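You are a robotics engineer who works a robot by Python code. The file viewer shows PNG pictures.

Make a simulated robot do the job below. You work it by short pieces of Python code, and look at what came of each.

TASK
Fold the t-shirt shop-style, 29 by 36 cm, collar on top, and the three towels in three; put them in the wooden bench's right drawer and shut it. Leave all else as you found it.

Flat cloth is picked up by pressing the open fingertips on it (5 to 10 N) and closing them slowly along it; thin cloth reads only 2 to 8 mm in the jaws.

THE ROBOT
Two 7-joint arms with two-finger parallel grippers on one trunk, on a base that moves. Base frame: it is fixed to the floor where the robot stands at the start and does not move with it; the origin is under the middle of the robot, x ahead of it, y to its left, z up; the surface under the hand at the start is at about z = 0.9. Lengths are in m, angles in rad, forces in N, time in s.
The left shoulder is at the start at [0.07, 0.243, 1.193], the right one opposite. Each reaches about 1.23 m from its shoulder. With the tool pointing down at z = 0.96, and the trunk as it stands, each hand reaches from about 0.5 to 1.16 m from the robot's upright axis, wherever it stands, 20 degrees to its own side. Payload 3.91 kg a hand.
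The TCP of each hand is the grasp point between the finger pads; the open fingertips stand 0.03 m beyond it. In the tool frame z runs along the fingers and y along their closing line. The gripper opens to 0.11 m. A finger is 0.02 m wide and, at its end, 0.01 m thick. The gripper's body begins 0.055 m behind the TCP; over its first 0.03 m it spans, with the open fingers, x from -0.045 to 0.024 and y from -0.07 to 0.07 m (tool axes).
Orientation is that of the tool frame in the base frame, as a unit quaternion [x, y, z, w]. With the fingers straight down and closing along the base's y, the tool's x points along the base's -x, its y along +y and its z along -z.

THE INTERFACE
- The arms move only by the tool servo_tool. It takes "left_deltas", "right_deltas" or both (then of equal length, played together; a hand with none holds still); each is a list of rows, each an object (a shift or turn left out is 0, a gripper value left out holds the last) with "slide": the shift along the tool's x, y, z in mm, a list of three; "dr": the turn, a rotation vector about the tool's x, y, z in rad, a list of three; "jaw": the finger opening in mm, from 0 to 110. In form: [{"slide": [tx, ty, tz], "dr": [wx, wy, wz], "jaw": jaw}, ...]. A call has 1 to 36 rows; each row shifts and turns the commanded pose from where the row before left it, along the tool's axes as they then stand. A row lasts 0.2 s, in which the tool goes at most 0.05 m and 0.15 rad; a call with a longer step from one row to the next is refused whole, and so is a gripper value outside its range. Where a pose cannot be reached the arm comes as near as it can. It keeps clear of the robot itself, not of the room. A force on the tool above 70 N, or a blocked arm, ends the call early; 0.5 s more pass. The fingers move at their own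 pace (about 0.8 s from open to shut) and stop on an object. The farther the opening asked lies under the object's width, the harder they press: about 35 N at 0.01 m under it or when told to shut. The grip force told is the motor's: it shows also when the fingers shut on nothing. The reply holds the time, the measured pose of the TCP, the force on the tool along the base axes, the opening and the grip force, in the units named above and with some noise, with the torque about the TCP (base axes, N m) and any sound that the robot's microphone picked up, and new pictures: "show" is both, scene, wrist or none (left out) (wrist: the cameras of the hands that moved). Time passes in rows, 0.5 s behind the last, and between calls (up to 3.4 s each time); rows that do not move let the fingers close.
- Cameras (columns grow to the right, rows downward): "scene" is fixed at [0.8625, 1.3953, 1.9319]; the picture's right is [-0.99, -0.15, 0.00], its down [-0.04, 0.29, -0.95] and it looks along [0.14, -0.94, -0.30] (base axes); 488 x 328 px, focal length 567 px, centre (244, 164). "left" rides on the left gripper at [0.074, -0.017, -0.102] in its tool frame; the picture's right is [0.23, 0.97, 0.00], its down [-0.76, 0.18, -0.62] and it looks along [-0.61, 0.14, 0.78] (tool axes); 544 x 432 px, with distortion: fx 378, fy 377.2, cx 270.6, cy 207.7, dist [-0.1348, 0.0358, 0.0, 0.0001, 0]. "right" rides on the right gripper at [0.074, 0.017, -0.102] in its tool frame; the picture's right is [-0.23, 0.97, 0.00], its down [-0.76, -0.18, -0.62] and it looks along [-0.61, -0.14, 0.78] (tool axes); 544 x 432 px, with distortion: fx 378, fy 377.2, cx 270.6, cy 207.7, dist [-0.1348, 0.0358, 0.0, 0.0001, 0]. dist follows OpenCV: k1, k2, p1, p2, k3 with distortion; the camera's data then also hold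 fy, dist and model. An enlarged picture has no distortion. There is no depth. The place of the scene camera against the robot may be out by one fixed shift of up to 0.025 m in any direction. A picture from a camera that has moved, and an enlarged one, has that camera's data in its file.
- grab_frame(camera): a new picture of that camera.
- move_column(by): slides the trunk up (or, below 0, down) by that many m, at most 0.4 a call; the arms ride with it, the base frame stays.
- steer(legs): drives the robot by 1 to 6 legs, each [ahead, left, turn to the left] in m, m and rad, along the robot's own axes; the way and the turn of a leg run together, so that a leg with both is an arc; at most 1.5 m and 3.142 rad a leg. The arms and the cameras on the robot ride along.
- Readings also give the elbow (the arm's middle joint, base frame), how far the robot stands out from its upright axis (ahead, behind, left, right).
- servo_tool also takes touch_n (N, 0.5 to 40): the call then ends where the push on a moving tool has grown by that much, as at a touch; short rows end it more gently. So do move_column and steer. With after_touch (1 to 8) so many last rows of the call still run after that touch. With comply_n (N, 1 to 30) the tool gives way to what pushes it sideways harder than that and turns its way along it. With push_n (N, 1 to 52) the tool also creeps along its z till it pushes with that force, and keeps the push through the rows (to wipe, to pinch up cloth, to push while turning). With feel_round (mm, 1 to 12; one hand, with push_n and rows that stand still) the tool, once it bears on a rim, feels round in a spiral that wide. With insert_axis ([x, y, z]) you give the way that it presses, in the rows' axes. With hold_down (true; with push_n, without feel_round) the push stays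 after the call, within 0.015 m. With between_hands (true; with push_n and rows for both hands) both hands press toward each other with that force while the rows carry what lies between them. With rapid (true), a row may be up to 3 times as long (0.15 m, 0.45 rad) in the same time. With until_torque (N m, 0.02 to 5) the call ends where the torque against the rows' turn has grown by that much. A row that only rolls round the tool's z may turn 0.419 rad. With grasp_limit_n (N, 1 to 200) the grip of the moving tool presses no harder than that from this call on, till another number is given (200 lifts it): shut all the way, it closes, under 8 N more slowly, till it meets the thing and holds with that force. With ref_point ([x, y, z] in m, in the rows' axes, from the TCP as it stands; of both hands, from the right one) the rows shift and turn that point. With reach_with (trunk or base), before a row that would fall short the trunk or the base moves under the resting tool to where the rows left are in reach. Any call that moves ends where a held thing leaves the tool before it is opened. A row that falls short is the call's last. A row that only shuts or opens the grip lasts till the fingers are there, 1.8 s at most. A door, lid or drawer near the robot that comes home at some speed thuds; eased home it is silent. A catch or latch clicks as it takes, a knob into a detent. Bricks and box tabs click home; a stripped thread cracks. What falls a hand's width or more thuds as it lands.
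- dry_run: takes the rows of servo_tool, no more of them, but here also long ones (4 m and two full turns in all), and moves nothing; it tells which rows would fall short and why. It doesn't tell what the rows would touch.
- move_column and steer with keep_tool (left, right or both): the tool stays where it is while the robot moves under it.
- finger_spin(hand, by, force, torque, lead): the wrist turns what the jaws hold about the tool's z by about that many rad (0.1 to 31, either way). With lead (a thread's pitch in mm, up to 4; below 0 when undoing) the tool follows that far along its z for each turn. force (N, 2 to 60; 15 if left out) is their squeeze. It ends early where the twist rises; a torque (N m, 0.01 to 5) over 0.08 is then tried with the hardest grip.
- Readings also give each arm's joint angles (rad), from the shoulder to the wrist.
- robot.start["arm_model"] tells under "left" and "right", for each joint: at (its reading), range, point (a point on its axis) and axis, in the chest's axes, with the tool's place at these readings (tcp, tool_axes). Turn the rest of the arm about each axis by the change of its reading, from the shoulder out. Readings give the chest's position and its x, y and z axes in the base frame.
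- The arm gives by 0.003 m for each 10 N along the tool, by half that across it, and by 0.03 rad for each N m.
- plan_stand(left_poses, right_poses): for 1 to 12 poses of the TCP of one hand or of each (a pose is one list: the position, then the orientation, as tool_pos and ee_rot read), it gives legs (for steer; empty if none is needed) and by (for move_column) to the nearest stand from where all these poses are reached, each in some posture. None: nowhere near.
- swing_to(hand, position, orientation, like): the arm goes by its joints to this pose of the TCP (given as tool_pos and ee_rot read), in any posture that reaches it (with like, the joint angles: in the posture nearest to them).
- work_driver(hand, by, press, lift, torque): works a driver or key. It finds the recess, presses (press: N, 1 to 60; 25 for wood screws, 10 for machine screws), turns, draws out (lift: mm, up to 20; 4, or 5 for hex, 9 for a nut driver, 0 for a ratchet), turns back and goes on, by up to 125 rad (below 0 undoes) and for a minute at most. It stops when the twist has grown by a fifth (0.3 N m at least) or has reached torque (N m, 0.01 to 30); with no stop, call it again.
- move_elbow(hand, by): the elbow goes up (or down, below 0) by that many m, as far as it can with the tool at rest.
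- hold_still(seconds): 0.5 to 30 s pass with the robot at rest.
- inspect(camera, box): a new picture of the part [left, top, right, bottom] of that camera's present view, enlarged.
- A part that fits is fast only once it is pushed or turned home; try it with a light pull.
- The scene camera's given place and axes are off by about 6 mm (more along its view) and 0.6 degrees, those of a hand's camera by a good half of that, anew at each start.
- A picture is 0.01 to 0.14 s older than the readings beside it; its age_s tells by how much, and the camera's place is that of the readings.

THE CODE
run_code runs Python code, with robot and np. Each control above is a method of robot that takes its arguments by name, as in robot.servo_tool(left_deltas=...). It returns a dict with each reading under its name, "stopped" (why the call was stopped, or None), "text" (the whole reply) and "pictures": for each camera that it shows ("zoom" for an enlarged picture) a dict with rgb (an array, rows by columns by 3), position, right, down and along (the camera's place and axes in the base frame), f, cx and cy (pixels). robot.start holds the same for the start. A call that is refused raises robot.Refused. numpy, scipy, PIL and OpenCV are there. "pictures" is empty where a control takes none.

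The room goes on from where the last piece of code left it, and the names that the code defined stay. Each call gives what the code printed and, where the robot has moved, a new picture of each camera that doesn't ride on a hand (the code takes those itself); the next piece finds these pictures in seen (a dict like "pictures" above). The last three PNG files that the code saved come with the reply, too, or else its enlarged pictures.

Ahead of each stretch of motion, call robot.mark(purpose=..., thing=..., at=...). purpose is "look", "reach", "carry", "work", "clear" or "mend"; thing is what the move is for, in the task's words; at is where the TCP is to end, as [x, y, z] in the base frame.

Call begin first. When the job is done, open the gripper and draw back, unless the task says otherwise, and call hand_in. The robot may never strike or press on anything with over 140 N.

Request:
begin()

```text
The code runs in /workdir/runs/start0.
time: 0.0
left_tool_pos: [0.8947, -0.0769, 0.9886]
left_ee_rot: [-0.001, 1.0, 0.001, 0.0]
left_ft_force: [0.0, 0.0, 0.0]
left_torque: [0.0, 0.0, 0.0]
left_grip_width: 0.1102
left_finger_force: 0.0
left_joint angles: [1.424, 0.236, -1.344, 1.307, 1.372, -1.712, 1.04]
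left_elbow: [0.6, 0.334, 1.123]
right_tool_pos: [0.5292, -0.7121, 0.9819]
right_ee_rot: [0.0, 1.0, 0.001, 0.0]
right_ft_force: [0.0, 0.0, 0.0]
right_torque: [0.0, 0.0, 0.0]
right_grip_width: 0.1102
right_finger_force: 0.1
right_joint angles: [1.435, -0.108, 1.478, 1.95, 1.679, 1.695, 1.312]
right_elbow: [0.607, -0.2209, 1.123]
trunk travel left (down, up): [-0.638, 0.302]
robot x, y, heading: [-0.0015, 0.0003, 0.0]
stands out: [0.95, 0.27, 0.42, 0.78]
chest position: [0.0135, -0.0022, 1.1921]
chest axes: [[0.9999, 0.0002, -0.0113], [-0.0001, 1.0, 0.0019], [0.0113, -0.0019, 0.9999]]
at 0 s; pictures: scene
```

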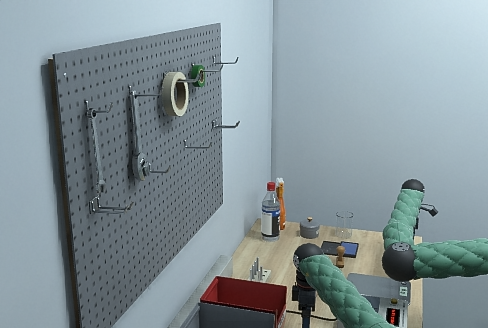

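```python
from PIL import Image
import json
print({k:(v if k!='pictures' else list(v.keys())) for k,v in robot.start.items() if k not in('text',)})
def save(p,name,scale=1):
    im=Image.fromarray(p['rgb'])
    if scale!=1: im=im.resize((int(im.width*scale),int(im.height*scale)),Image.LANCZOS)
    im.save(name)
P={}
for c in ['scene','left','right']:
    r=robot.grab_frame(camera=c)
    p=r['pictures'][c]; P[c]=p
    print(c,{k:v for k,v in p.items() if k!='rgb'})
    save(p,c+'.png',2)
```

```text
{'stopped': None, 'time': 0.0, 'left_tool_pos': [0.8947, -0.0769, 0.9886], 'left_ee_rot': [-0.001, 1.0, 0.001, 0.0], 'left_ft_force': [0.0, 0.0, 0.0], 'left_torque': [0.0, 0.0, 0.0], 'left_grip_width': 0.1102, 'left_finger_force': 0.0, 'left_joint angles': [1.424, 0.236, -1.344, 1.307, 1.372, -1.712, 1.04], 'left_elbow': [0.6, 0.334, 1.123], 'right_tool_pos': [0.5292, -0.7121, 0.9819], 'right_ee_rot': [0.0, 1.0, 0.001, 0.0], 'right_ft_force': [0.0, 0.0, 0.0], 'right_torque': [0.0, 0.0, 0.0], 'right_grip_width': 0.1102, 'right_finger_force': 0.1, 'right_joint angles': [1.435, -0.108, 1.478, 1.95, 1.679, 1.695, 1.312], 'right_elbow': [0.607, -0.2209, 1.123], 'trunk travel left (down, up)': [-0.638, 0.302], 'robot x, y, heading': [-0.0015, 0.0003, 0.0], 'stands out': [0.95, 0.27, 0.42, 0.78], 'chest position': [0.0135, -0.0022, 1.1921], 'chest axes': [[0.9999, 0.0002, -0.0113], [-0.0001, 1.0, 0.0019], [0.0113, -0.0019, 0.9999]], 'pictures': ['scene', 'right', 'left'], 'arm_model': {'left': {'at': [1.42471, 0.23562, -1.34338, 1.30655, 1.37253, -1.71164, 1.04057], 'range': [[-1.15192, 2.96706], [-0.40143, 2.56563], [-2.56563, 2.56563], [0.03491, 2.51327], [-2.86234, 2.86234], [-2.00713, 2.00713], [-3.00197, 3.00197]], 'point': [[0.0565, 0.1581, 0.0011], [0.0565, 0.2447, 0.001], [0.2128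, 0.2826, -0.0203], [0.587, 0.3357, -0.0627], [0.6987, 0.2169, -0.0447], [0.8679, -0.0728, 0.0074], [0.8691, -0.0729, -0.0476]], 'axis': [[0.0, -1.0, 0.0019], [0.1343, 0.0019, 0.9909], [-0.9636, -0.2331, 0.1311], [-0.0787, -0.221, -0.9721], [-0.4983, 0.8533, -0.1537], [-0.862, -0.5066, -0.0176], [-0.022, 0.0026, 0.9998]], 'slides': [False, False, False, False, False, False, False], 'tcp': [0.872, -0.0733, -0.1825], 'tool_axes': [[-0.9998, -0.0011, -0.022], [-0.001, 1.0, -0.0027], [0.022, -0.0026, -0.9998]]}, 'right': {'at': [1.43501, -0.10734, 1.47847, 1.94918, 1.67901, 1.69437, 1.31301], 'range': [[-1.15192, 2.96706], [-0.40143, 2.56563], [-2.56563, 2.56563], [0.03491, 2.51327], [-2.86234, 2.86234], [-2.00713, 2.00713], [-3.00197, 3.00197]], 'point': [[0.0565, -0.1536, 0.0017], [0.0565, -0.2403, 0.0019], [0.2165, -0.2229, -0.0182], [0.5943, -0.2192, -0.062], [0.5892, -0.3823, -0.046], [0.5025, -0.708, -0.0052], [0.5037, -0.7081, -0.0602]], 'axis': [[0.0, -1.0, 0.0019], [-0.1242, -0.0019, -0.9923], [0.9865, 0.1069, -0.1236], [-0.1138, -0.0936, -0.9891], [-0.2554, -0.9593, 0.1201], [0.9668, -0.2546, 0.022], [0.0221, -0.0026, -0.9998]], 'slides': [False, False, False, False, False, False, False], 'tcp': [0.5067, -0.7085, -0.1952], 'tool_axes': [[-0.9998, -0.0004, -0.0221], [-0.0003, 1.0, -0.0026], [0.0221, -0.0026, -0.9998]]}}}
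scene {'position': array([0.8625, 1.3953, 1.9319]), 'right': array([-0.9885, -0.1512,  0.    ]), 'down': array([-0.0449,  0.2933, -0.955 ]), 'along': array([ 0.1444, -0.944 , -0.2967]), 'f': 567.3, 'cx': 244.0, 'cy': 164.0, 'age_s': 0.031}
left {'position': array([ 0.8211, -0.0927,  1.0912]), 'right': array([-0.2288,  0.9735,  0.0014]), 'down': array([0.7608, 0.1779, 0.624 ]), 'along': array([ 0.6073,  0.1438, -0.7813]), 'f': 378.0, 'cx': 270.6, 'cy': 207.7, 'fy': 377.2, 'dist': array([-1.348e-01,  3.580e-02,  0.000e+00,  1.000e-04,  0.000e+00]), 'model': 'radial', 'age_s': 0.031}
right {'position': array([ 0.4551, -0.6957,  1.0846]), 'right': array([0.2266, 0.974 , 0.0016]), 'down': array([ 0.7612, -0.1781,  0.6236]), 'along': array([ 0.6077, -0.1402, -0.7817]), 'f': 378.0, 'cx': 270.6, 'cy': 207.7, 'fy': 377.2, 'dist': array([-1.348e-01,  3.580e-02,  0.000e+00,  1.000e-04,  0.000e+00]), 'model': 'radial', 'age_s': 0.029}
at 0 s; pictures: scene.png, left.png, right.png
```

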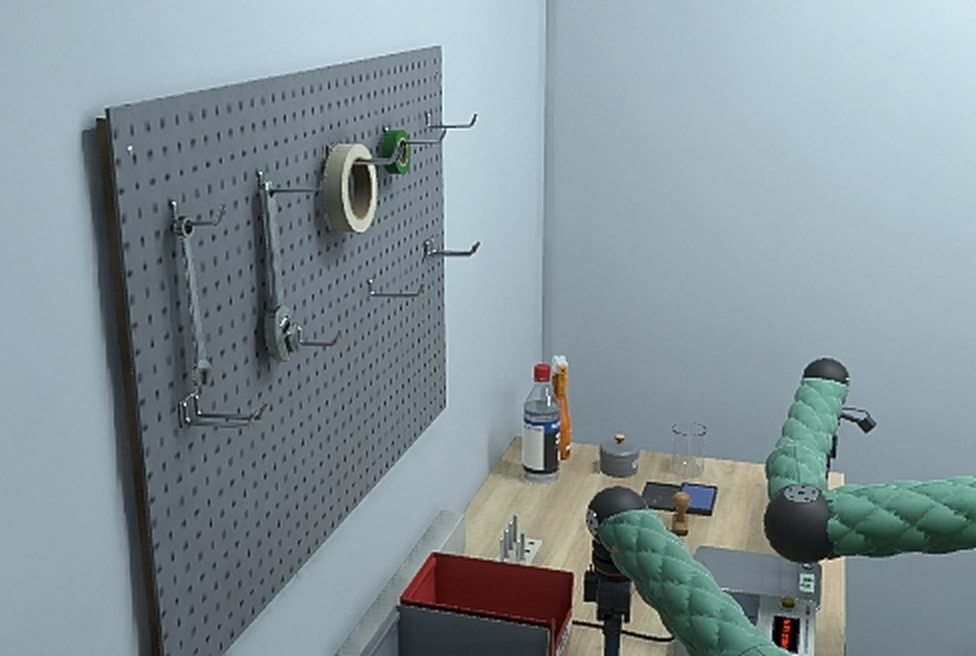

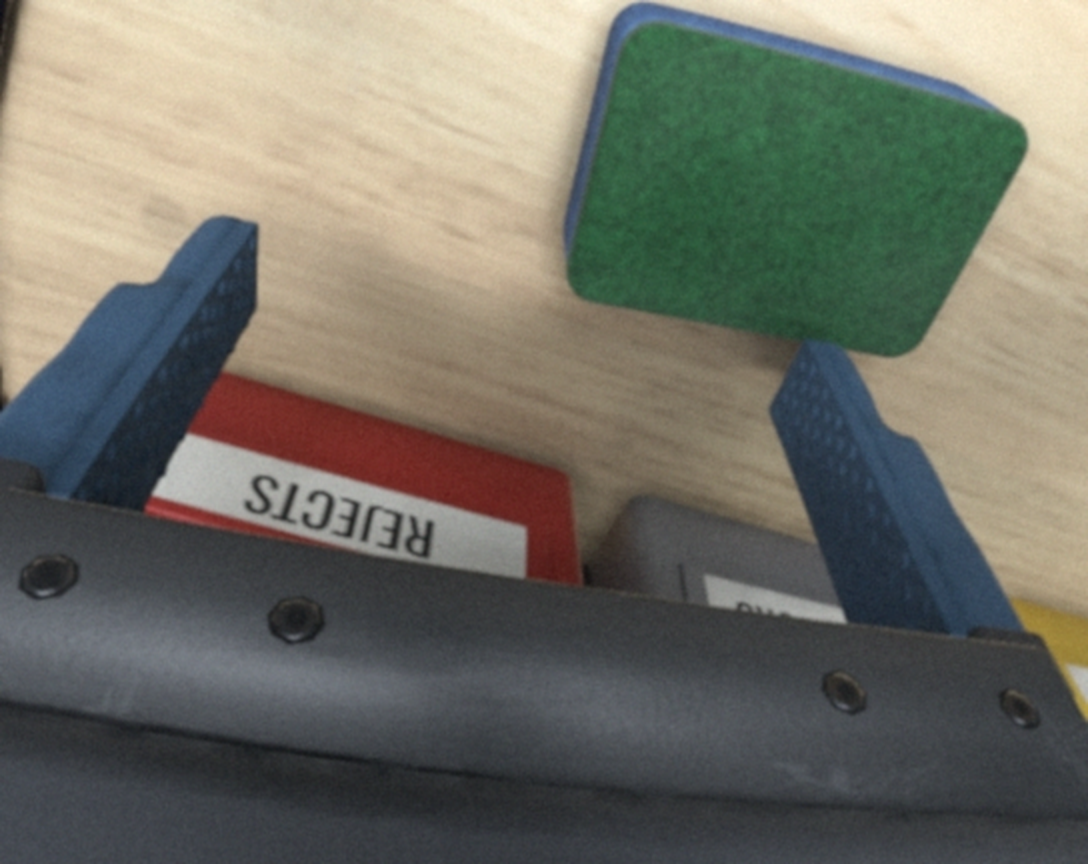

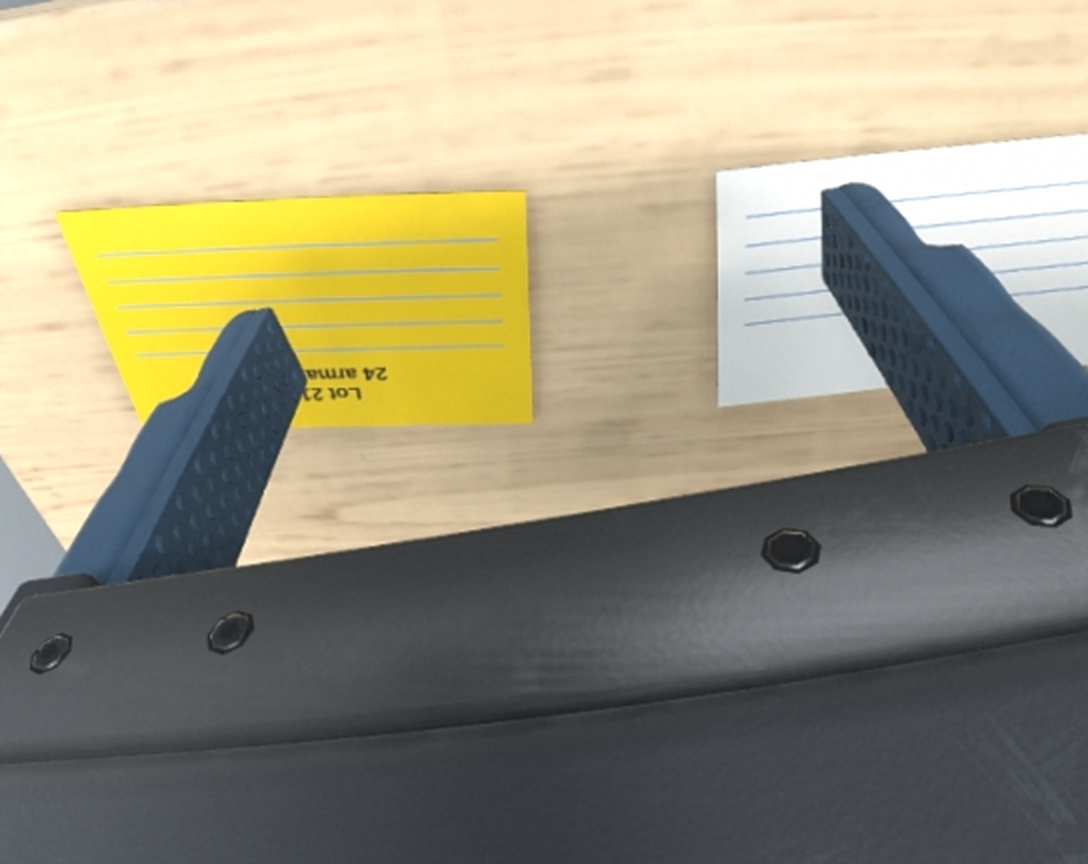

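```python
r=robot.inspect(camera='scene',box=[160,150,488,328]); p=r['pictures']['zoom']; print(p['rgb'].shape,{k:v for k,v in p.items() if k!='rgb'}); save(p,'z1.png',1)
r=robot.inspect(camera='scene',box=[280,220,440,328]); p=r['pictures']['zoom']; save(p,'z2.png',1)
print(r['text'])
```

```text
(328, 488, 3) {'position': array([0.8625, 1.3953, 1.9319]), 'right': array([-0.9885, -0.1512,  0.    ]), 'down': array([-0.0449,  0.2933, -0.955 ]), 'along': array([ 0.1444, -0.944 , -0.2967]), 'f': 844.0, 'cx': 125.0, 'cy': 84.0, 'age_s': 0.031}
3.04 times; it has an f, cx and cy of its own
at 0 s; pictures: z1.png, z2.png
```

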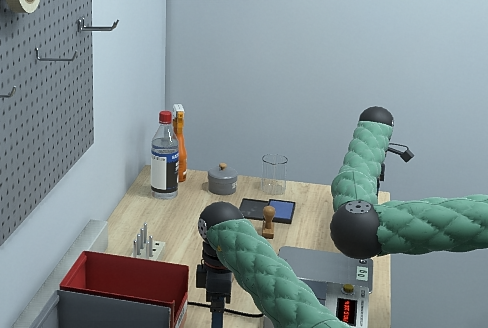

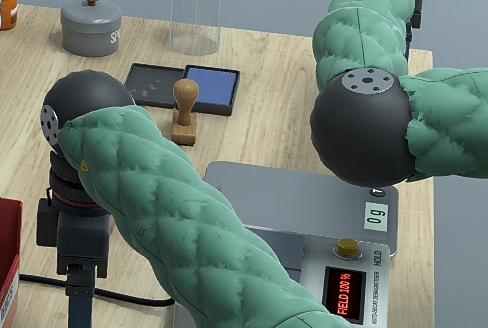

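```python
import numpy as np, cv2
from scipy.spatial.transform import Rotation as Rot, Slerp
from PIL import Image, ImageDraw
np.set_printoptions(precision=4,suppress=True,linewidth=160)
S=dict(robot.start)
def upd(r,show=False):
    for k,v in r.items():
        if k not in('pictures','text'): S[k]=v
    if r.get('stopped'): print('STOPPED:',r['stopped'])
    if show: print(r['text'])
    return r
def pose(h):
    return np.array(S[h+'_tool_pos'],float), Rot.from_quat(S[h+'_ee_rot']).as_matrix()
def rows_from(p0,R0,pts):
    rows=[];p=np.array(p0,float);R=R0
    for q in pts:
        p1,R1=np.array(q[0],float),q[1]
        row={'slide':[float(x) for x in R.T@(p1-p)*1000],'dr':[float(x) for x in Rot.from_matrix(R.T@R1).as_rotvec()]}
        if len(q)>2 and q[2] is not None: row['jaw']=float(q[2])
        rows.append(row);p=p1;R=R1
    return rows
def Rzx(z,x):
    z=np.array(z,float);z/=np.linalg.norm(z);x=np.array(x,float);x=x-z*(x@z);x/=np.linalg.norm(x)
    return np.column_stack([x,np.cross(z,x),z])
def Rlook(az,el):
    az,el=np.radians([az,el])
    return Rzx([np.cos(az)*np.cos(el),np.sin(az)*np.cos(el),np.sin(el)],[0,0,1])
def interp(p0,R0,p1,R1,s):
    return np.array(p0)+(np.array(p1)-np.array(p0))*s, R0@Rot.from_rotvec(Rot.from_matrix(R0.T@R1).as_rotvec()*s).as_matrix()
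def nsteps(p0,R0,p1,R1,v=0.045,w=0.14):
    return max(1,int(np.ceil(max(np.linalg.norm(np.array(p1)-p0)/v,Rot.from_matrix(R0.T@R1).magnitude()/w))))
def line(p0,R0,p1,R1,n=None,jaw=None,v=0.045,w=0.14):
    n=n or nsteps(p0,R0,p1,R1,v,w)
    return [(*interp(p0,R0,p1,R1,(i+1)/n),jaw) for i in range(n)]
# kinematic model
AM=robot.start['arm_model']
def fk(h,q):
    m=AM[h];R=np.eye(3);t=np.zeros(3);pts=[]
    for i in range(7):
        a=np.array(m['axis'][i]);a=a/np.linalg.norm(a);c=np.array(m['point'][i])
        pts.append(R@c+t)
        Ri=Rot.from_rotvec(a*(q[i]-m['at'][i])).as_matrix()
        t=R@(c-Ri@c)+t;R=R@Ri
    return R@np.array(m['tcp'])+t, R@np.array(m['tool_axes']).T, np.array(pts)
for h in('left','right'):
    p,R,pts=fk(h,S[h+'_joint angles'])
    C=np.array(S['chest axes']).T;c=np.array(S['chest position'])
    print(h,C@p+c,pose(h)[0]);print(C@R)
p0,R0=pose('right')
for tgt,az,el in [([0.33,-0.72,1.25],180,15),([0.33,-0.8,1.25],-140,15),([0.4,-0.85,1.25],-110,15)]:
    rows=rows_from(p0,R0,line(p0,R0,tgt,Rlook(az,el)))
    print(len(rows),robot.dry_run(right_deltas=rows)['text'])
p0,R0=pose('left')
for tgt,az,el in [([0.55,0.55,1.3],90,15),([0.4,0.6,1.3],120,15),([0.3,0.6,1.3],150,15)]:
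    rows=rows_from(p0,R0,line(p0,R0,tgt,Rlook(az,el)))
    print(len(rows),robot.dry_run(left_deltas=rows)['text'])
```

```text
left [ 0.8832 -0.0746  0.9988] [ 0.8947 -0.0769  0.9886]
[[-1.     -0.0005  0.0102]
 [-0.0006  1.      0.0005]
 [-0.0102  0.0004 -1.    ]]
right [ 0.518  -0.7098  0.9901] [ 0.5292 -0.7121  0.9819]
[[-0.9999 -0.0014  0.0111]
 [-0.0015  1.     -0.0006]
 [-0.0111 -0.0006 -1.    ]]
14 every row is in reach
14 every row is in reach
15 every row is in reach
18 left hand would fall short: row 11, 12, 13, 14, 15, 16, 17, 18 (row 11: joint 3, 6 at its end (1 is at the shoulder); short by 0.022 m and 0.07 rad; another posture of the arm reaches the last pose; with reach_with the robot looks for a place from which the rows are in reach)
20 left hand would fall short: row 12, 13, 14, 15, 16, 17, 18, 19, 20 (row 12: joint 3, 6 at its end (1 is at the shoulder); short by 0.038 m and 0.087 rad; another posture of the arm reaches the last pose; with reach_with the robot looks for a place from which the rows are in reach)
22 left hand would fall short: row 13, 14, 15, 16, 17, 18, 19, 20, 21, 22 (row 13: joint 3, 6 at its end (1 is at the shoulder); short by 0.012 m and 0.035 rad; another posture of the arm reaches the last pose; with reach_with the robot looks for a place from which the rows are in reach)
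at 0 s; pictures: scene
```

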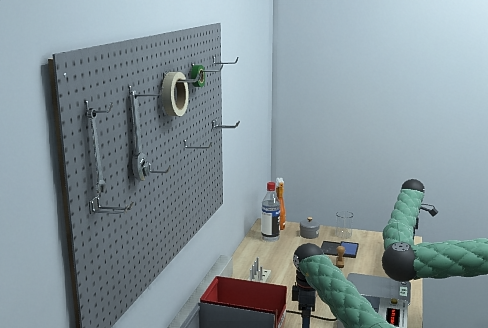

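```python
def cam(c):
    return robot.grab_frame(camera=c)['pictures'][c]
def move(L=None,Rr=None,**kw):
    a={}
    if L is not None: a['left_deltas']=rows_from(*pose('left'),L)
    if Rr is not None: a['right_deltas']=rows_from(*pose('right'),Rr)
    return upd(robot.servo_tool(**a,**kw))
def st():
    for h in('left','right'):
        print(h,np.array(S[h+'_tool_pos']),np.array(S[h+'_ee_rot']),'F',S[h+'_ft_force'],'w',S[h+'_grip_width'],'q',S[h+'_joint angles'],'el',S[h+'_elbow'])
    print('t',S['time'],'base',S['robot x, y, heading'],'out',S['stands out'],'trunk',S['trunk travel left (down, up)'],'chest',S['chest position'])
def ease(n):
    t=np.arange(1,n+1)/n
    a=0.2
    vm=1/(1-a)
    return np.where(t<a,0.5*vm*t*t/a,np.where(t>1-a,1-0.5*vm*(1-t)**2/a,vm*(t-a/2)))
robot.mark(purpose='look',thing='t-shirt, towels and wooden bench',at=[0.33,-0.72,1.35])
pr,Rr=pose('right');pl,Rl=pose('left')
n=18
s=ease(n)
Rt=Rlook(180,17)
ptsR=[];ptsL=[]
for u in s:
    p,R=interp(pr,Rr,[0.33,-0.72,1.35],Rt,u)
    p[2]=pr[2]+(1.35-pr[2])*(1-(1-u)**1.4)
    ptsR.append((p,R))
    p,R=interp(pl,Rl,[0.65,0.1,1.25],Rl,u)
    p[2]=pl[2]+(1.25-pl[2])*(1-(1-u)**2.5)
    ptsL.append((p,R))
print(robot.dry_run(left_deltas=rows_from(pl,Rl,ptsL),right_deltas=rows_from(pr,Rr,ptsR))['text'])
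r=move(ptsL,ptsR);st()
V=[]
p=cam('right');V.append(p);save(p,'a.png',2)
p=cam('left');save(p,'b.png',2)
```

```text
every row is in reach
STOPPED: stopped in row 18 (right hand): the arm was blocked (forearm on something outside); the commanded pose is now the measured one
left [0.6561 0.0975 1.2522] [-0.002  1.     0.001  0.   ] F [-0.1, 0.1, 0.6] w 0.1102 q [1.888, 0.689, -1.443, 1.955, 1.918, -1.775, 1.318] el [0.486, 0.559, 1.334]
right [ 0.337  -0.7163  1.3505] [ 0.001 -0.625  0.002  0.781] F [-0.4, -0.2, -0.5] w 0.1102 q [1.208, 0.08, 1.023, 1.923, 0.182, 1.232, 0.956] el [0.579, -0.317, 1.02]
t 4.8 base [-0.0012, 0.0004, 0.002] out [0.71, 0.27, 0.64, 0.79] trunk [-0.637, 0.303] chest [0.0116, -0.0002, 1.1916]
at 5 s; hardest press of base, trunk or arm so far: 61 N; pictures: scene, a.png, b.png
```

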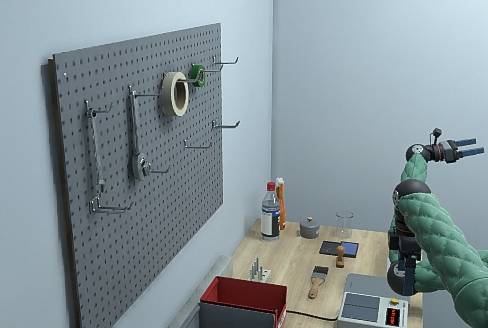

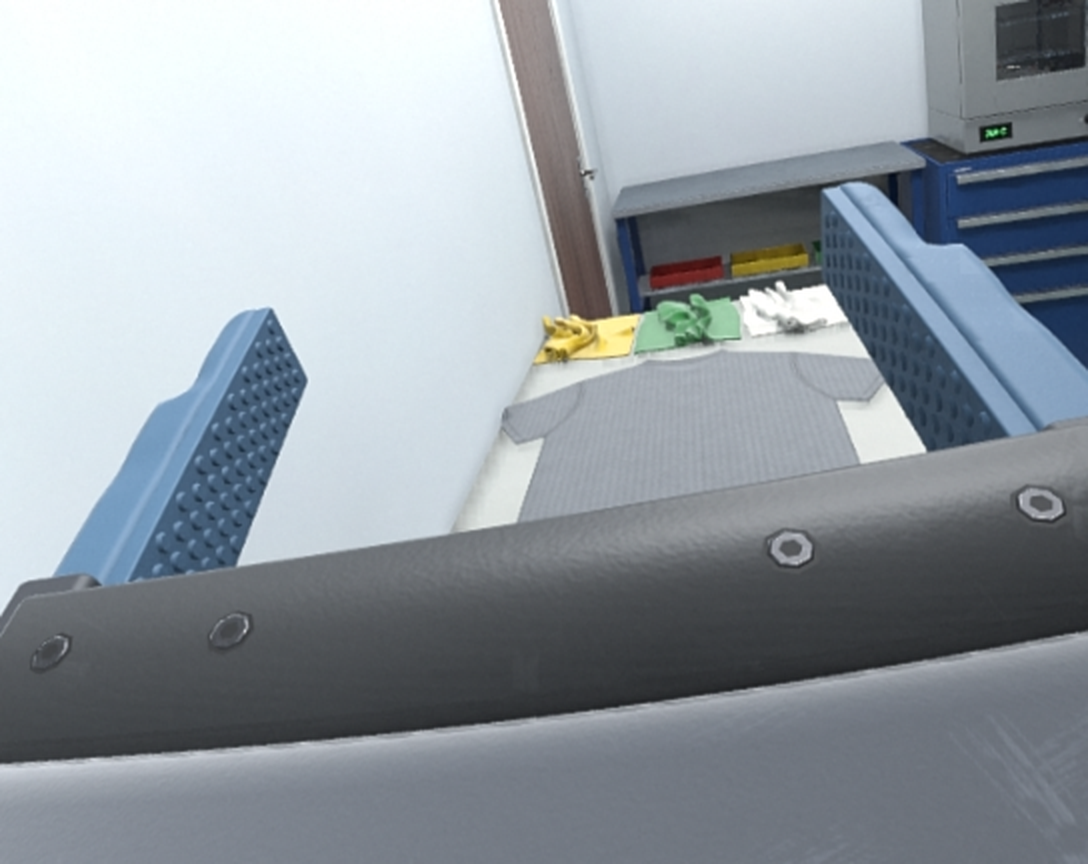

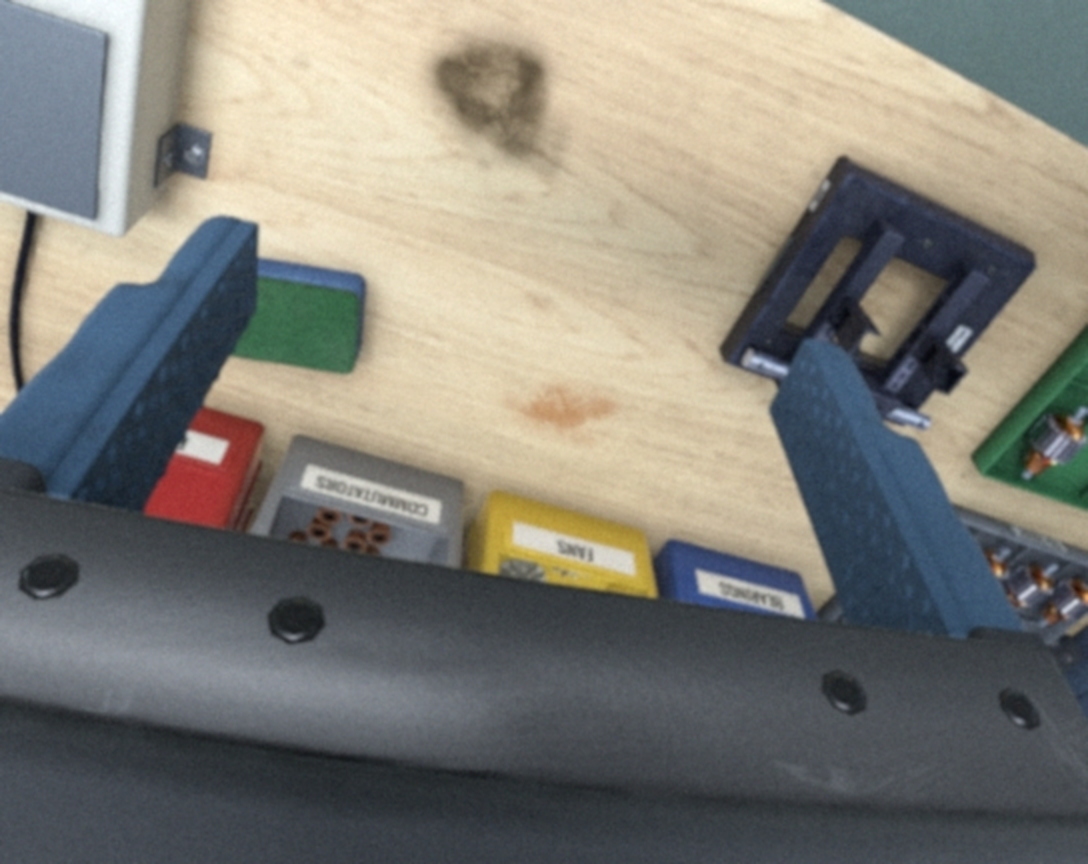

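```python
r=robot.inspect(camera='scene',box=[320,245,440,328]); p=r['pictures']['zoom']; save(p,'z1.png',2)
r=robot.inspect(camera='right',box=[230,110,470,280]); p=r['pictures']['zoom']; save(p,'z2.png',2); Z1=p
print({k:v for k,v in p.items() if k!='rgb'})
print({k:v for k,v in V[0].items() if k!='rgb'})
```

```text
{'position': array([ 0.4521, -0.6994,  1.4012]), 'right': array([-0.053 ,  0.9735, -0.2223]), 'down': array([ 0.4428, -0.1767, -0.8791]), 'along': array([-0.8951, -0.1451, -0.4217]), 'f': 822.6, 'cx': 89.2, 'cy': 246.9, 'age_s': 0.036}
{'position': array([ 0.4521, -0.6994,  1.4012]), 'right': array([-0.053 ,  0.9735, -0.2223]), 'down': array([ 0.4428, -0.1767, -0.8791]), 'along': array([-0.8951, -0.1451, -0.4217]), 'f': 378.0, 'cx': 270.6, 'cy': 207.7, 'fy': 377.2, 'dist': array([-0.1348,  0.0358,  0.    ,  0.0001,  0.    ]), 'model': 'radial', 'age_s': 0.036}
at 5 s; hardest press of base, trunk or arm so far: 61 N; pictures: z1.png, z2.png
```

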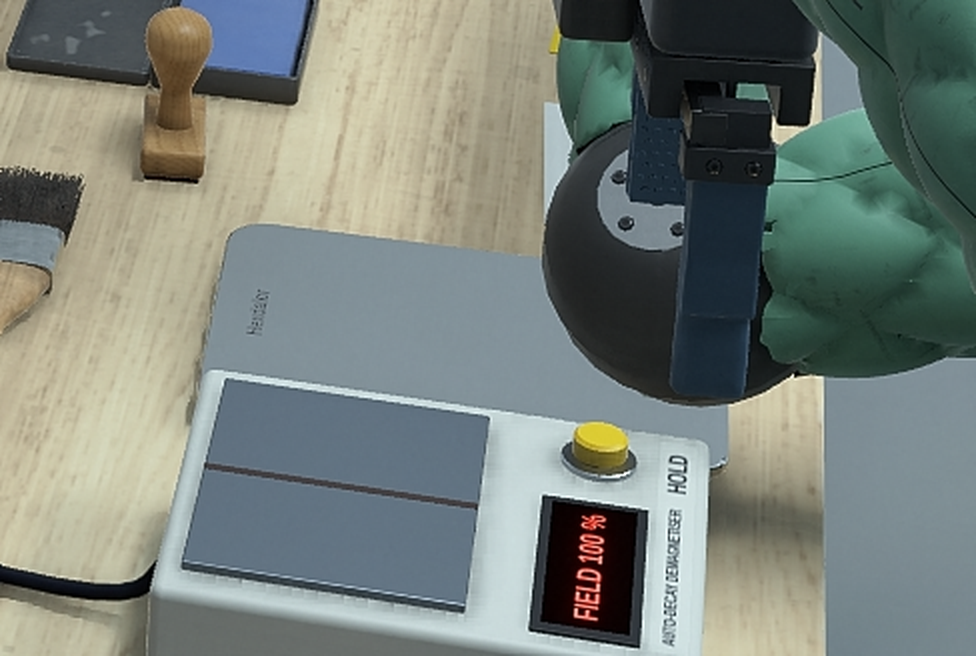

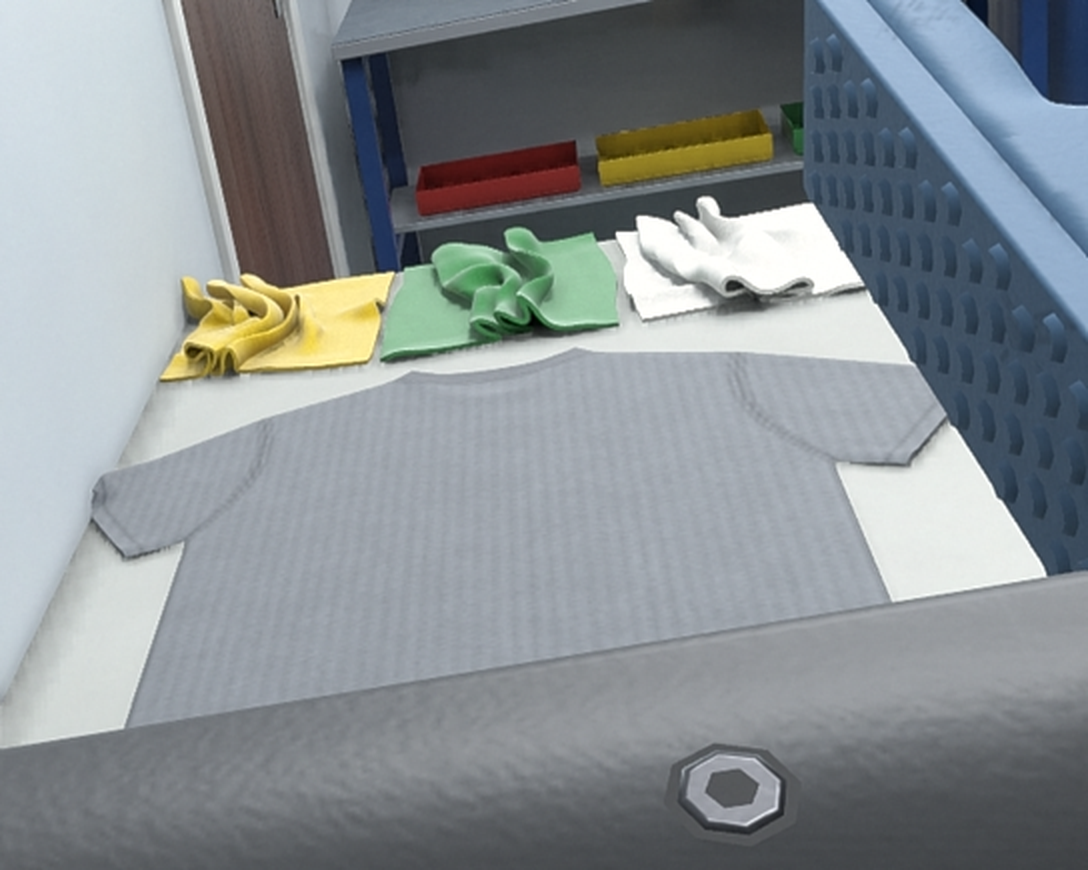

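```python
def ray(p,u,v):
    fx=p['f'];fy=p.get('fy',fx)
    x=(u-p['cx'])/fx;y=(v-p['cy'])/fy
    if 'dist' in p:
        k1,k2,p1,p2,k3=p['dist'];xd,yd=x,y
        for _ in range(30):
            r2=x*x+y*y;k=1+k1*r2+k2*r2*r2+k3*r2**3
            x=(xd-2*p1*x*y-p2*(r2+2*x*x))/k;y=(yd-p1*(r2+2*y*y)-2*p2*x*y)/k
    d=np.array(p['along'])+x*np.array(p['right'])+y*np.array(p['down'])
    return np.array(p['position']),d/np.linalg.norm(d)
def onz(p,u,v,z,s=1):
    o,d=ray(p,(u+0.5)/s-0.5 if s!=1 else u,(v+0.5)/s-0.5 if s!=1 else v);return o+d*(z-o[2])/d[2]
def proj(p,X):
    X=np.asarray(X,float)-np.array(p['position'])
    z=X@np.array(p['along']);x=X@np.array(p['right'])/z;y=X@np.array(p['down'])/z
    if 'dist' in p:
        k1,k2,p1,p2,k3=p['dist'];r2=x*x+y*y;k=1+k1*r2+k2*r2*r2+k3*r2**3
        bad=r2>1.6
        x,y=x*k+2*p1*x*y+p2*(r2+2*x*x),y*k+p1*(r2+2*y*y)+2*p2*x*y
        x=np.where(bad,1e3,x)
    x=np.where(z<=0,1e3,x)
    return np.stack([p['cx']+p['f']*x,p['cy']+p.get('fy',p['f'])*y],-1)
def tri(obs):
    A=np.zeros((3,3));b=np.zeros(3);rs=[]
    for o_ in obs:
        p,u,v=o_[:3];s=o_[3] if len(o_)>3 else 1
        o,d=ray(p,(u+0.5)/s-0.5,(v+0.5)/s-0.5);M=np.eye(3)-np.outer(d,d);A+=M;b+=M@o;rs.append((o,M))
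    X=np.linalg.solve(A,b);return X,[round(float(np.linalg.norm(M@(X-o))),4) for o,M in rs]
robot.mark(purpose='mend',thing='right elbow off the bench',at=[0.337,-0.716,1.6])
upd(robot.move_column(by=0.25));st()
p=cam('right');V.append(p);save(p,'a.png',2)
r=robot.inspect(camera='scene',box=[300,220,460,328]); p=r['pictures']['zoom']; save(p,'z1.png',2)
```

```text
left [0.6581 0.0969 1.5   ] [-0.002  1.     0.001 -0.001] F [0.1, -0.2, 0.4] w 0.1102 q [1.887, 0.691, -1.443, 1.958, 1.918, -1.773, 1.319] el [0.486, 0.56, 1.583]
right [ 0.3389 -0.7165  1.5992] [ 0.001 -0.625  0.001  0.781] F [-0.5, -0.1, -0.3] w 0.1102 q [1.206, 0.08, 1.025, 1.927, 0.183, 1.23, 0.956] el [0.579, -0.316, 1.2689]
t 8.5 base [-0.0012, 0.0005, 0.002] out [0.71, 0.27, 0.64, 0.79] trunk [-0.887, 0.053] chest [0.0148, -0.0008, 1.4415]
at 9 s; hardest press of base, trunk or arm so far: 61 N; pictures: scene, a.png, z1.png
```

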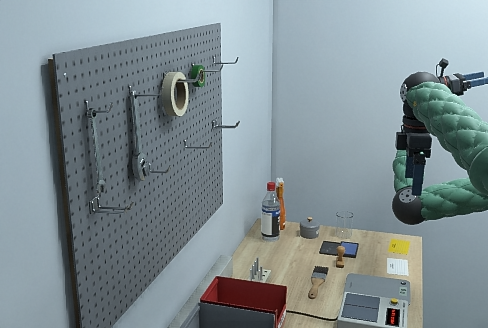

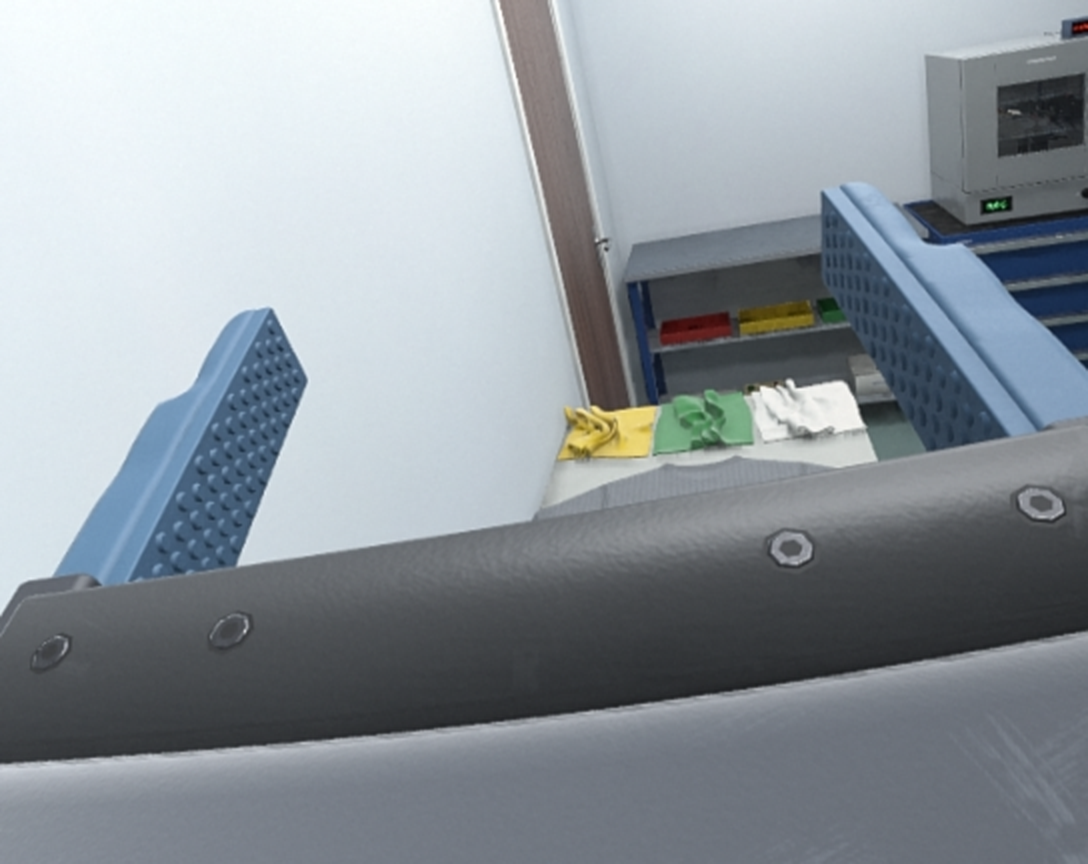

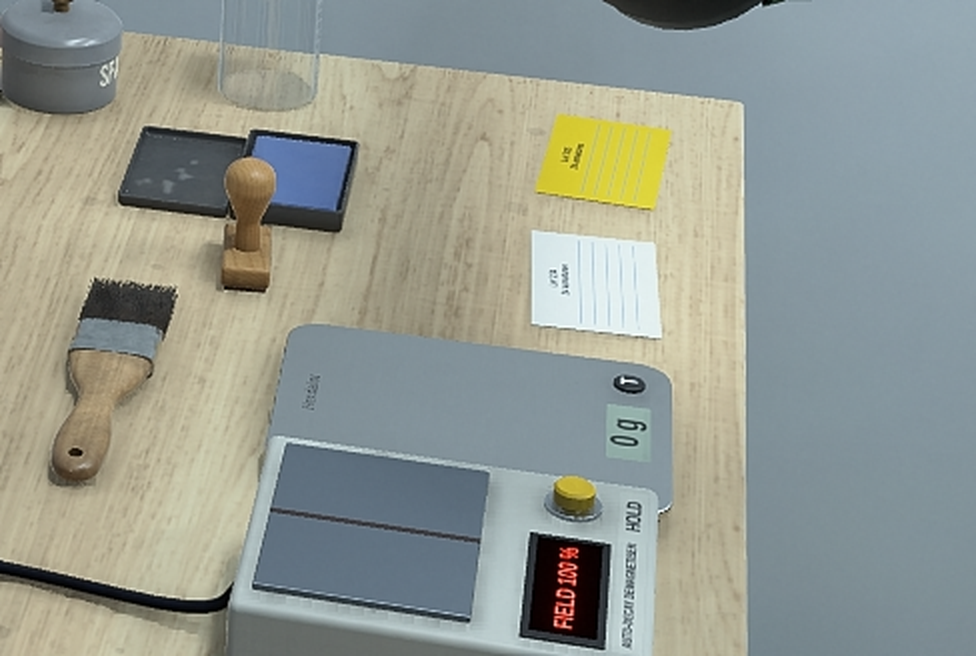

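```python
for name,a,b in [('yellow fl',(534,363),(558,460)),('yellow fr',(634,354),(650,456)),('green fr',(741,338),(753,443)),('collar r',(723,349),(738,456)),('collar l',(648,361),(667,464)),('shelf corner',(614,213),(626,279)),('oven disp',(995,132),(996,205)),('door handle',(587,174),(602,245)),('red bin',(651,276),(661,332))]:
    print(name,tri([(V[0],*a,2),(V[1],*b,2)]))
```

```text
yellow fl (array([-1.0817, -0.9365,  0.8084]), [0.0008, 0.0008])
yellow fr (array([-1.032 , -0.7211,  0.8055]), [0.0037, 0.0037])
green fr (array([-1.0121, -0.4968,  0.8048]), [0.0009, 0.0009])
collar r (array([-0.9601, -0.5403,  0.8097]), [0.0008, 0.0008])
collar l (array([-0.9958, -0.6911,  0.799 ]), [0.0003, 0.0003])
shelf corner (array([-2.2935, -0.7092,  0.8521]), [0.0019, 0.0019])
oven disp (array([-2.1838,  0.6117,  0.9005]), [0.0006, 0.0006])
door handle (array([-2.1724, -0.7708,  1.0255]), [0.0002, 0.0002])
red bin (array([-2.6027, -0.6076,  0.5028]), [0.0003, 0.0003])
at 9 s; hardest press of base, trunk or arm so far: 61 N; pictures: none, as the robot has not moved
```

```python
def ortho(p,z,xr,yr,res=0.002,grid=0.1,mask=None,W=None):
    # image: right = +x, up = +y (frame W: 3x3 rot, origin)
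    xs=np.arange(xr[0],xr[1],res);ys=np.arange(yr[1],yr[0],-res)
    X,Y=np.meshgrid(xs,ys);Pw=np.stack([X,Y,np.full_like(X,z)],-1)
    if W is not None: Pw=Pw@W[0].T+W[1]
    uv=proj(p,Pw).astype(np.float32)
    im=cv2.remap(p['rgb'],uv[...,0],uv[...,1],cv2.INTER_CUBIC,borderValue=(0,0,0))
    if mask is not None:
        m=cv2.remap(mask.astype(np.uint8),uv[...,0],uv[...,1],cv2.INTER_NEAREST,borderValue=0)
        im[m==0]=0
    return im
def addgrid(im,xr,yr,res,grid=0.1,col=(255,0,0),alpha=0.35):
    ov=im.copy()
    for x in np.arange(np.ceil(xr[0]/grid-1e-6)*grid,xr[1],grid):
        u=int(round((x-xr[0])/res));cv2.line(ov,(u,0),(u,im.shape[0]),col,1)
    for y in np.arange(np.ceil(yr[0]/grid-1e-6)*grid,yr[1],grid):
        v=int(round((yr[1]-y)/res));cv2.line(ov,(0,v),(im.shape[1],v),col,1)
    im=cv2.addWeighted(ov,alpha,im,1-alpha,0)
    for x in np.arange(np.ceil(xr[0]/grid-1e-6)*grid,xr[1],grid):
        u=int(round((x-xr[0])/res));cv2.putText(im,'%.2f'%x,(u+1,12),cv2.FONT_HERSHEY_SIMPLEX,0.38,(255,0,255),1,cv2.LINE_AA)
    for y in np.arange(np.ceil(yr[0]/grid-1e-6)*grid,yr[1],grid):
        v=int(round((yr[1]-y)/res));cv2.putText(im,'%.2f'%y,(1,v-2),cv2.FONT_HERSHEY_SIMPLEX,0.38,(255,0,255),1,cv2.LINE_AA)
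    return im
xr,yr=(-1.6,0.4),(-1.4,0.2)
im=ortho(V[0],0.805,xr,yr);Image.fromarray(addgrid(im,xr,yr,0.002)).save('a.png')
sc=cam('scene')
xr,yr=(0.0,1.6),(-1.4,0.4)
im=ortho(sc,0.9,xr,yr);Image.fromarray(addgrid(im,xr,yr,0.002)).save('b.png')
pl_=cam('left');save(pl_,'c.png',2);V.append(pl_)
```

```text
at 9 s; hardest press of base, trunk or arm so far: 61 N; pictures: a.png, b.png, c.png
```

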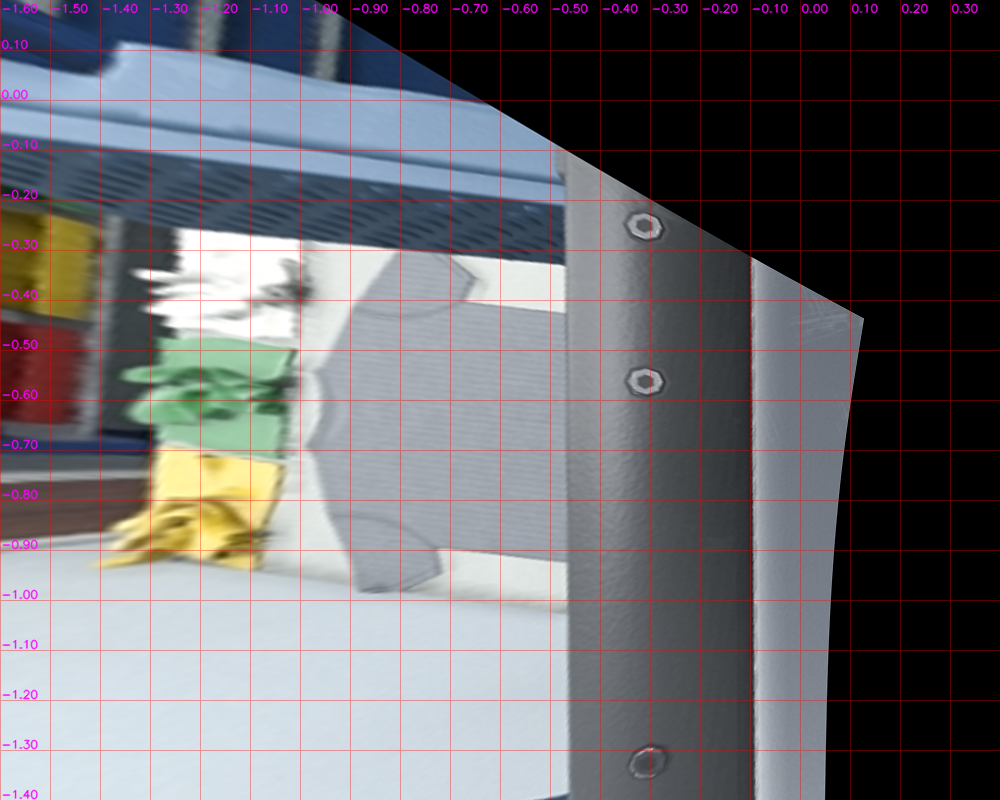

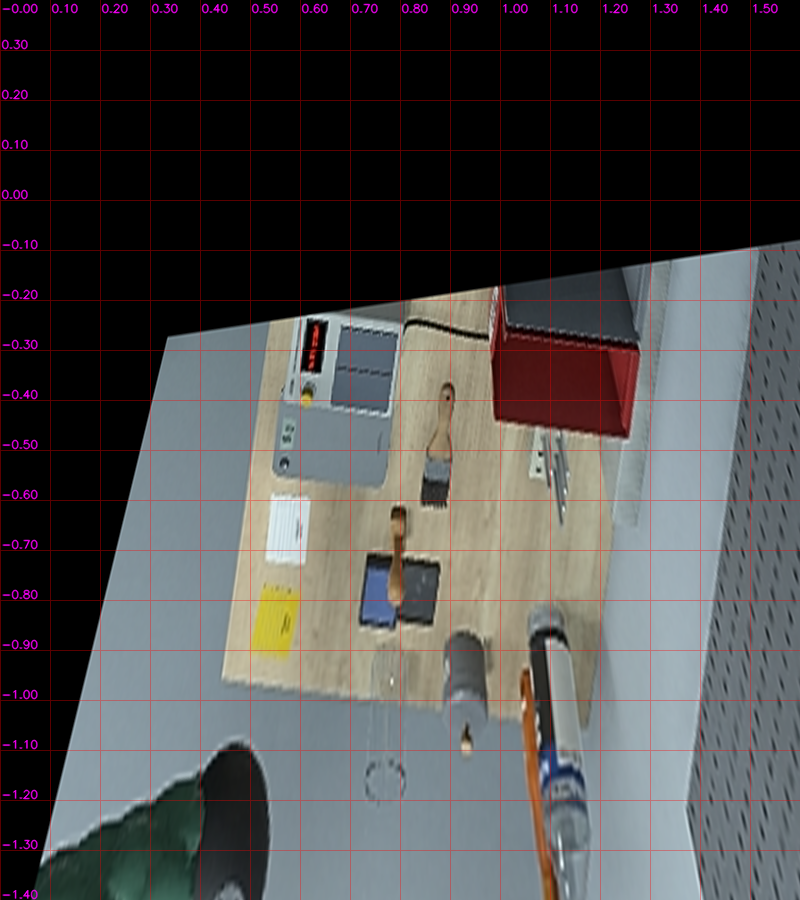

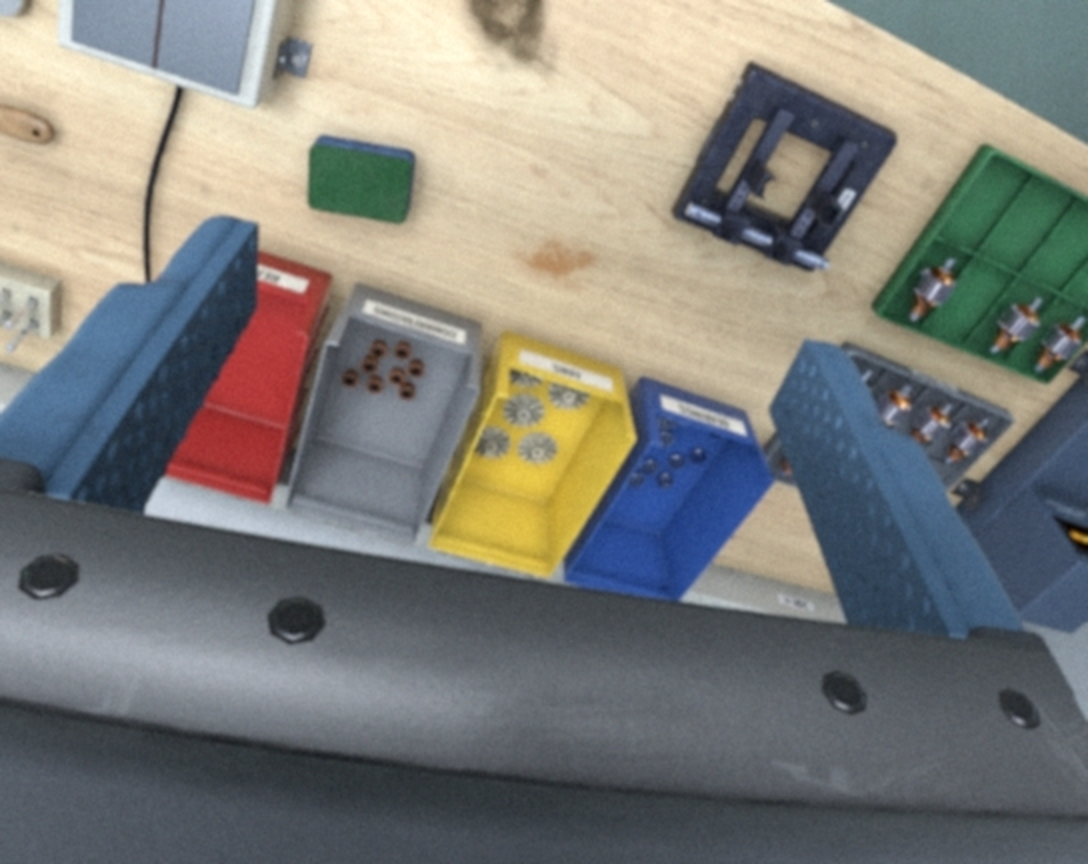

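```python
def Rcam(az,tilt):
    # tool pointing down, camera looking toward az; fingers tilted by tilt toward az (camera on the far side)
    az,t=np.radians([az,tilt]);h=np.array([np.cos(az),np.sin(az),0]);dn=np.array([0,0,-1.])
    return Rzx(dn*np.cos(t)+h*np.sin(t),-h*np.cos(t)+dn*np.sin(t))
def eased(p0,R0,p1,R1,n=None,jaw=None,v=0.048,w=0.145):
    if n is None:
        n=max(2,int(np.ceil(1.26*max(np.linalg.norm(np.array(p1)-p0)/v,Rot.from_matrix(R0.T@R1).magnitude()/w))))
    return [(*interp(p0,R0,p1,R1,u),jaw) for u in ease(n)]
def dry(L=None,Rr=None):
    a={}
    if L is not None: a['left_deltas']=rows_from(*pose('left'),L)
    if Rr is not None: a['right_deltas']=rows_from(*pose('right'),Rr)
    r=robot.dry_run(**a);return r
pl,Rl=pose('left');pr,Rr=pose('right')
for tgt,az,t in [([0.5,0.55,1.5],130,25),([0.45,0.65,1.5],140,25),([0.45,0.75,1.5],150,25),([0.5,0.6,1.5],110,25)]:
    L=eased(pl,Rl,tgt,Rcam(az,t));r=dry(L);print(len(L),r['text'])
print(r.keys())
for tgt,az,el in [([0.15,-0.72,1.5],178,-28),([0.2,-0.72,1.5],178,-25)]:
    L=eased(pr,Rr,tgt,Rlook(az,el));r=dry(None,L);print(len(L),r['text'])
```

```text
20 left hand would fall short: row 17, 18, 19 (row 17: joint 3, 6 at its end (1 is at the shoulder); short by 0.014 m and 0.07 rad; another posture of the arm reaches the last pose; with reach_with the robot looks for a place from which the rows are in reach)
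22 left hand would fall short: row 16, 17, 18, 19, 20, 21 (row 16: joint 3, 6 at its end (1 is at the shoulder); short by 0.026 m and 0.105 rad; another posture of the arm reaches the last pose; with reach_with the robot looks for a place from which the rows are in reach)
23 left hand would fall short: row 15, 16, 17, 18, 19, 20, 21, 23 (row 15: joint 3, 6 at its end (1 is at the shoulder); short by 0.021 m and 0.07 rad; another posture of the arm reaches the last pose; with reach_with the robot looks for a place from which the rows are in reach)
17 left hand would fall short: row 14, 15, 16, 17 (row 14: joint 3, 6 at its end (1 is at the shoulder); short by 0.015 m and 0.052 rad; another posture of the arm reaches the last pose; with reach_with the robot looks for a place from which the rows are in reach)
dict_keys(['stopped', 'text', 'left hand would fall short', 'pictures'])
7 every row is in reach
6 every row is in reach
at 9 s; hardest press of base, trunk or arm so far: 61 N; pictures: scene
```

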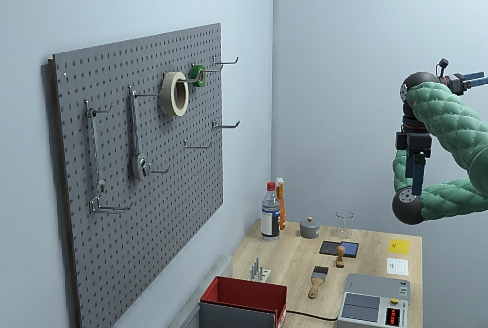

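```python
pl,Rl=pose('left');pr,Rr=pose('right')
L=eased(pl,Rl,[0.52,0.5,1.45],Rcam(140,8))
R_=eased(pr,Rr,[0.2,-0.72,1.5],Rlook(178,-25),n=len(L))
r=dry(L,R_);print(len(L),r['text'])
if 'every row' in r['text']:
    robot.mark(purpose='look',thing='floor to my left and the laundry table',at=[0.52,0.5,1.45])
    move(L,R_);st()
    a=cam('right');b=cam('left');V+= [a,b];save(a,'a.png',2);save(b,'b.png',2)
```

```text
22 left hand would fall short: row 20, 21 (row 20: joint 3, 7 at its end (1 is at the shoulder); short by 0.011 m and 0.07 rad; another posture of the arm reaches the last pose; with reach_with the robot looks for a place from which the rows are in reach)
at 9 s; hardest press of base, trunk or arm so far: 61 N; pictures: scene
```

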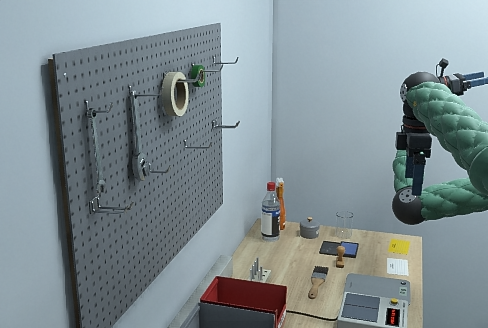

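```python
for az in (125,118,110,100):
    L=eased(pl,Rl,[0.52,0.5,1.45],Rcam(az,8))
    R_=eased(pr,Rr,[0.2,-0.72,1.5],Rlook(178,-25),n=len(L))
    r=dry(L,R_);print(az,len(L),r['text'])
    if 'every row' in r['text']: break
if 'every row' in r['text']:
    robot.mark(purpose='look',thing='floor to my left and the laundry table',at=[0.52,0.5,1.45])
    move(L,R_);st()
    a=cam('right');b=cam('left');V+= [a,b];save(a,'a.png',2);save(b,'b.png',2)
```

```text
125 19 every row is in reach
left [0.5183 0.5013 1.4518] [ 0.884 -0.462 -0.057 -0.033] F [-0.2, 0.1, 0.0] w 0.1102 q [2.007, 1.466, -1.585, 2.183, 1.817, -2.007, 2.922] el [0.153, 0.777, 1.482]
right [ 0.1972 -0.7192  1.5029] [ 0.013  0.843  0.008 -0.538] F [-0.1, 0.0, -0.4] w 0.1102 q [1.466, 0.105, 1.21, 2.103, 0.564, 1.243, 0.944] el [0.604, -0.332, 1.4]
t 13.6 base [-0.0012, 0.0005, 0.002] out [0.7, 0.27, 0.86, 0.79] trunk [-0.887, 0.053] chest [0.0106, 0.0024, 1.442]
at 14 s; hardest press of base, trunk or arm so far: 61 N; pictures: scene, a.png, b.png
```

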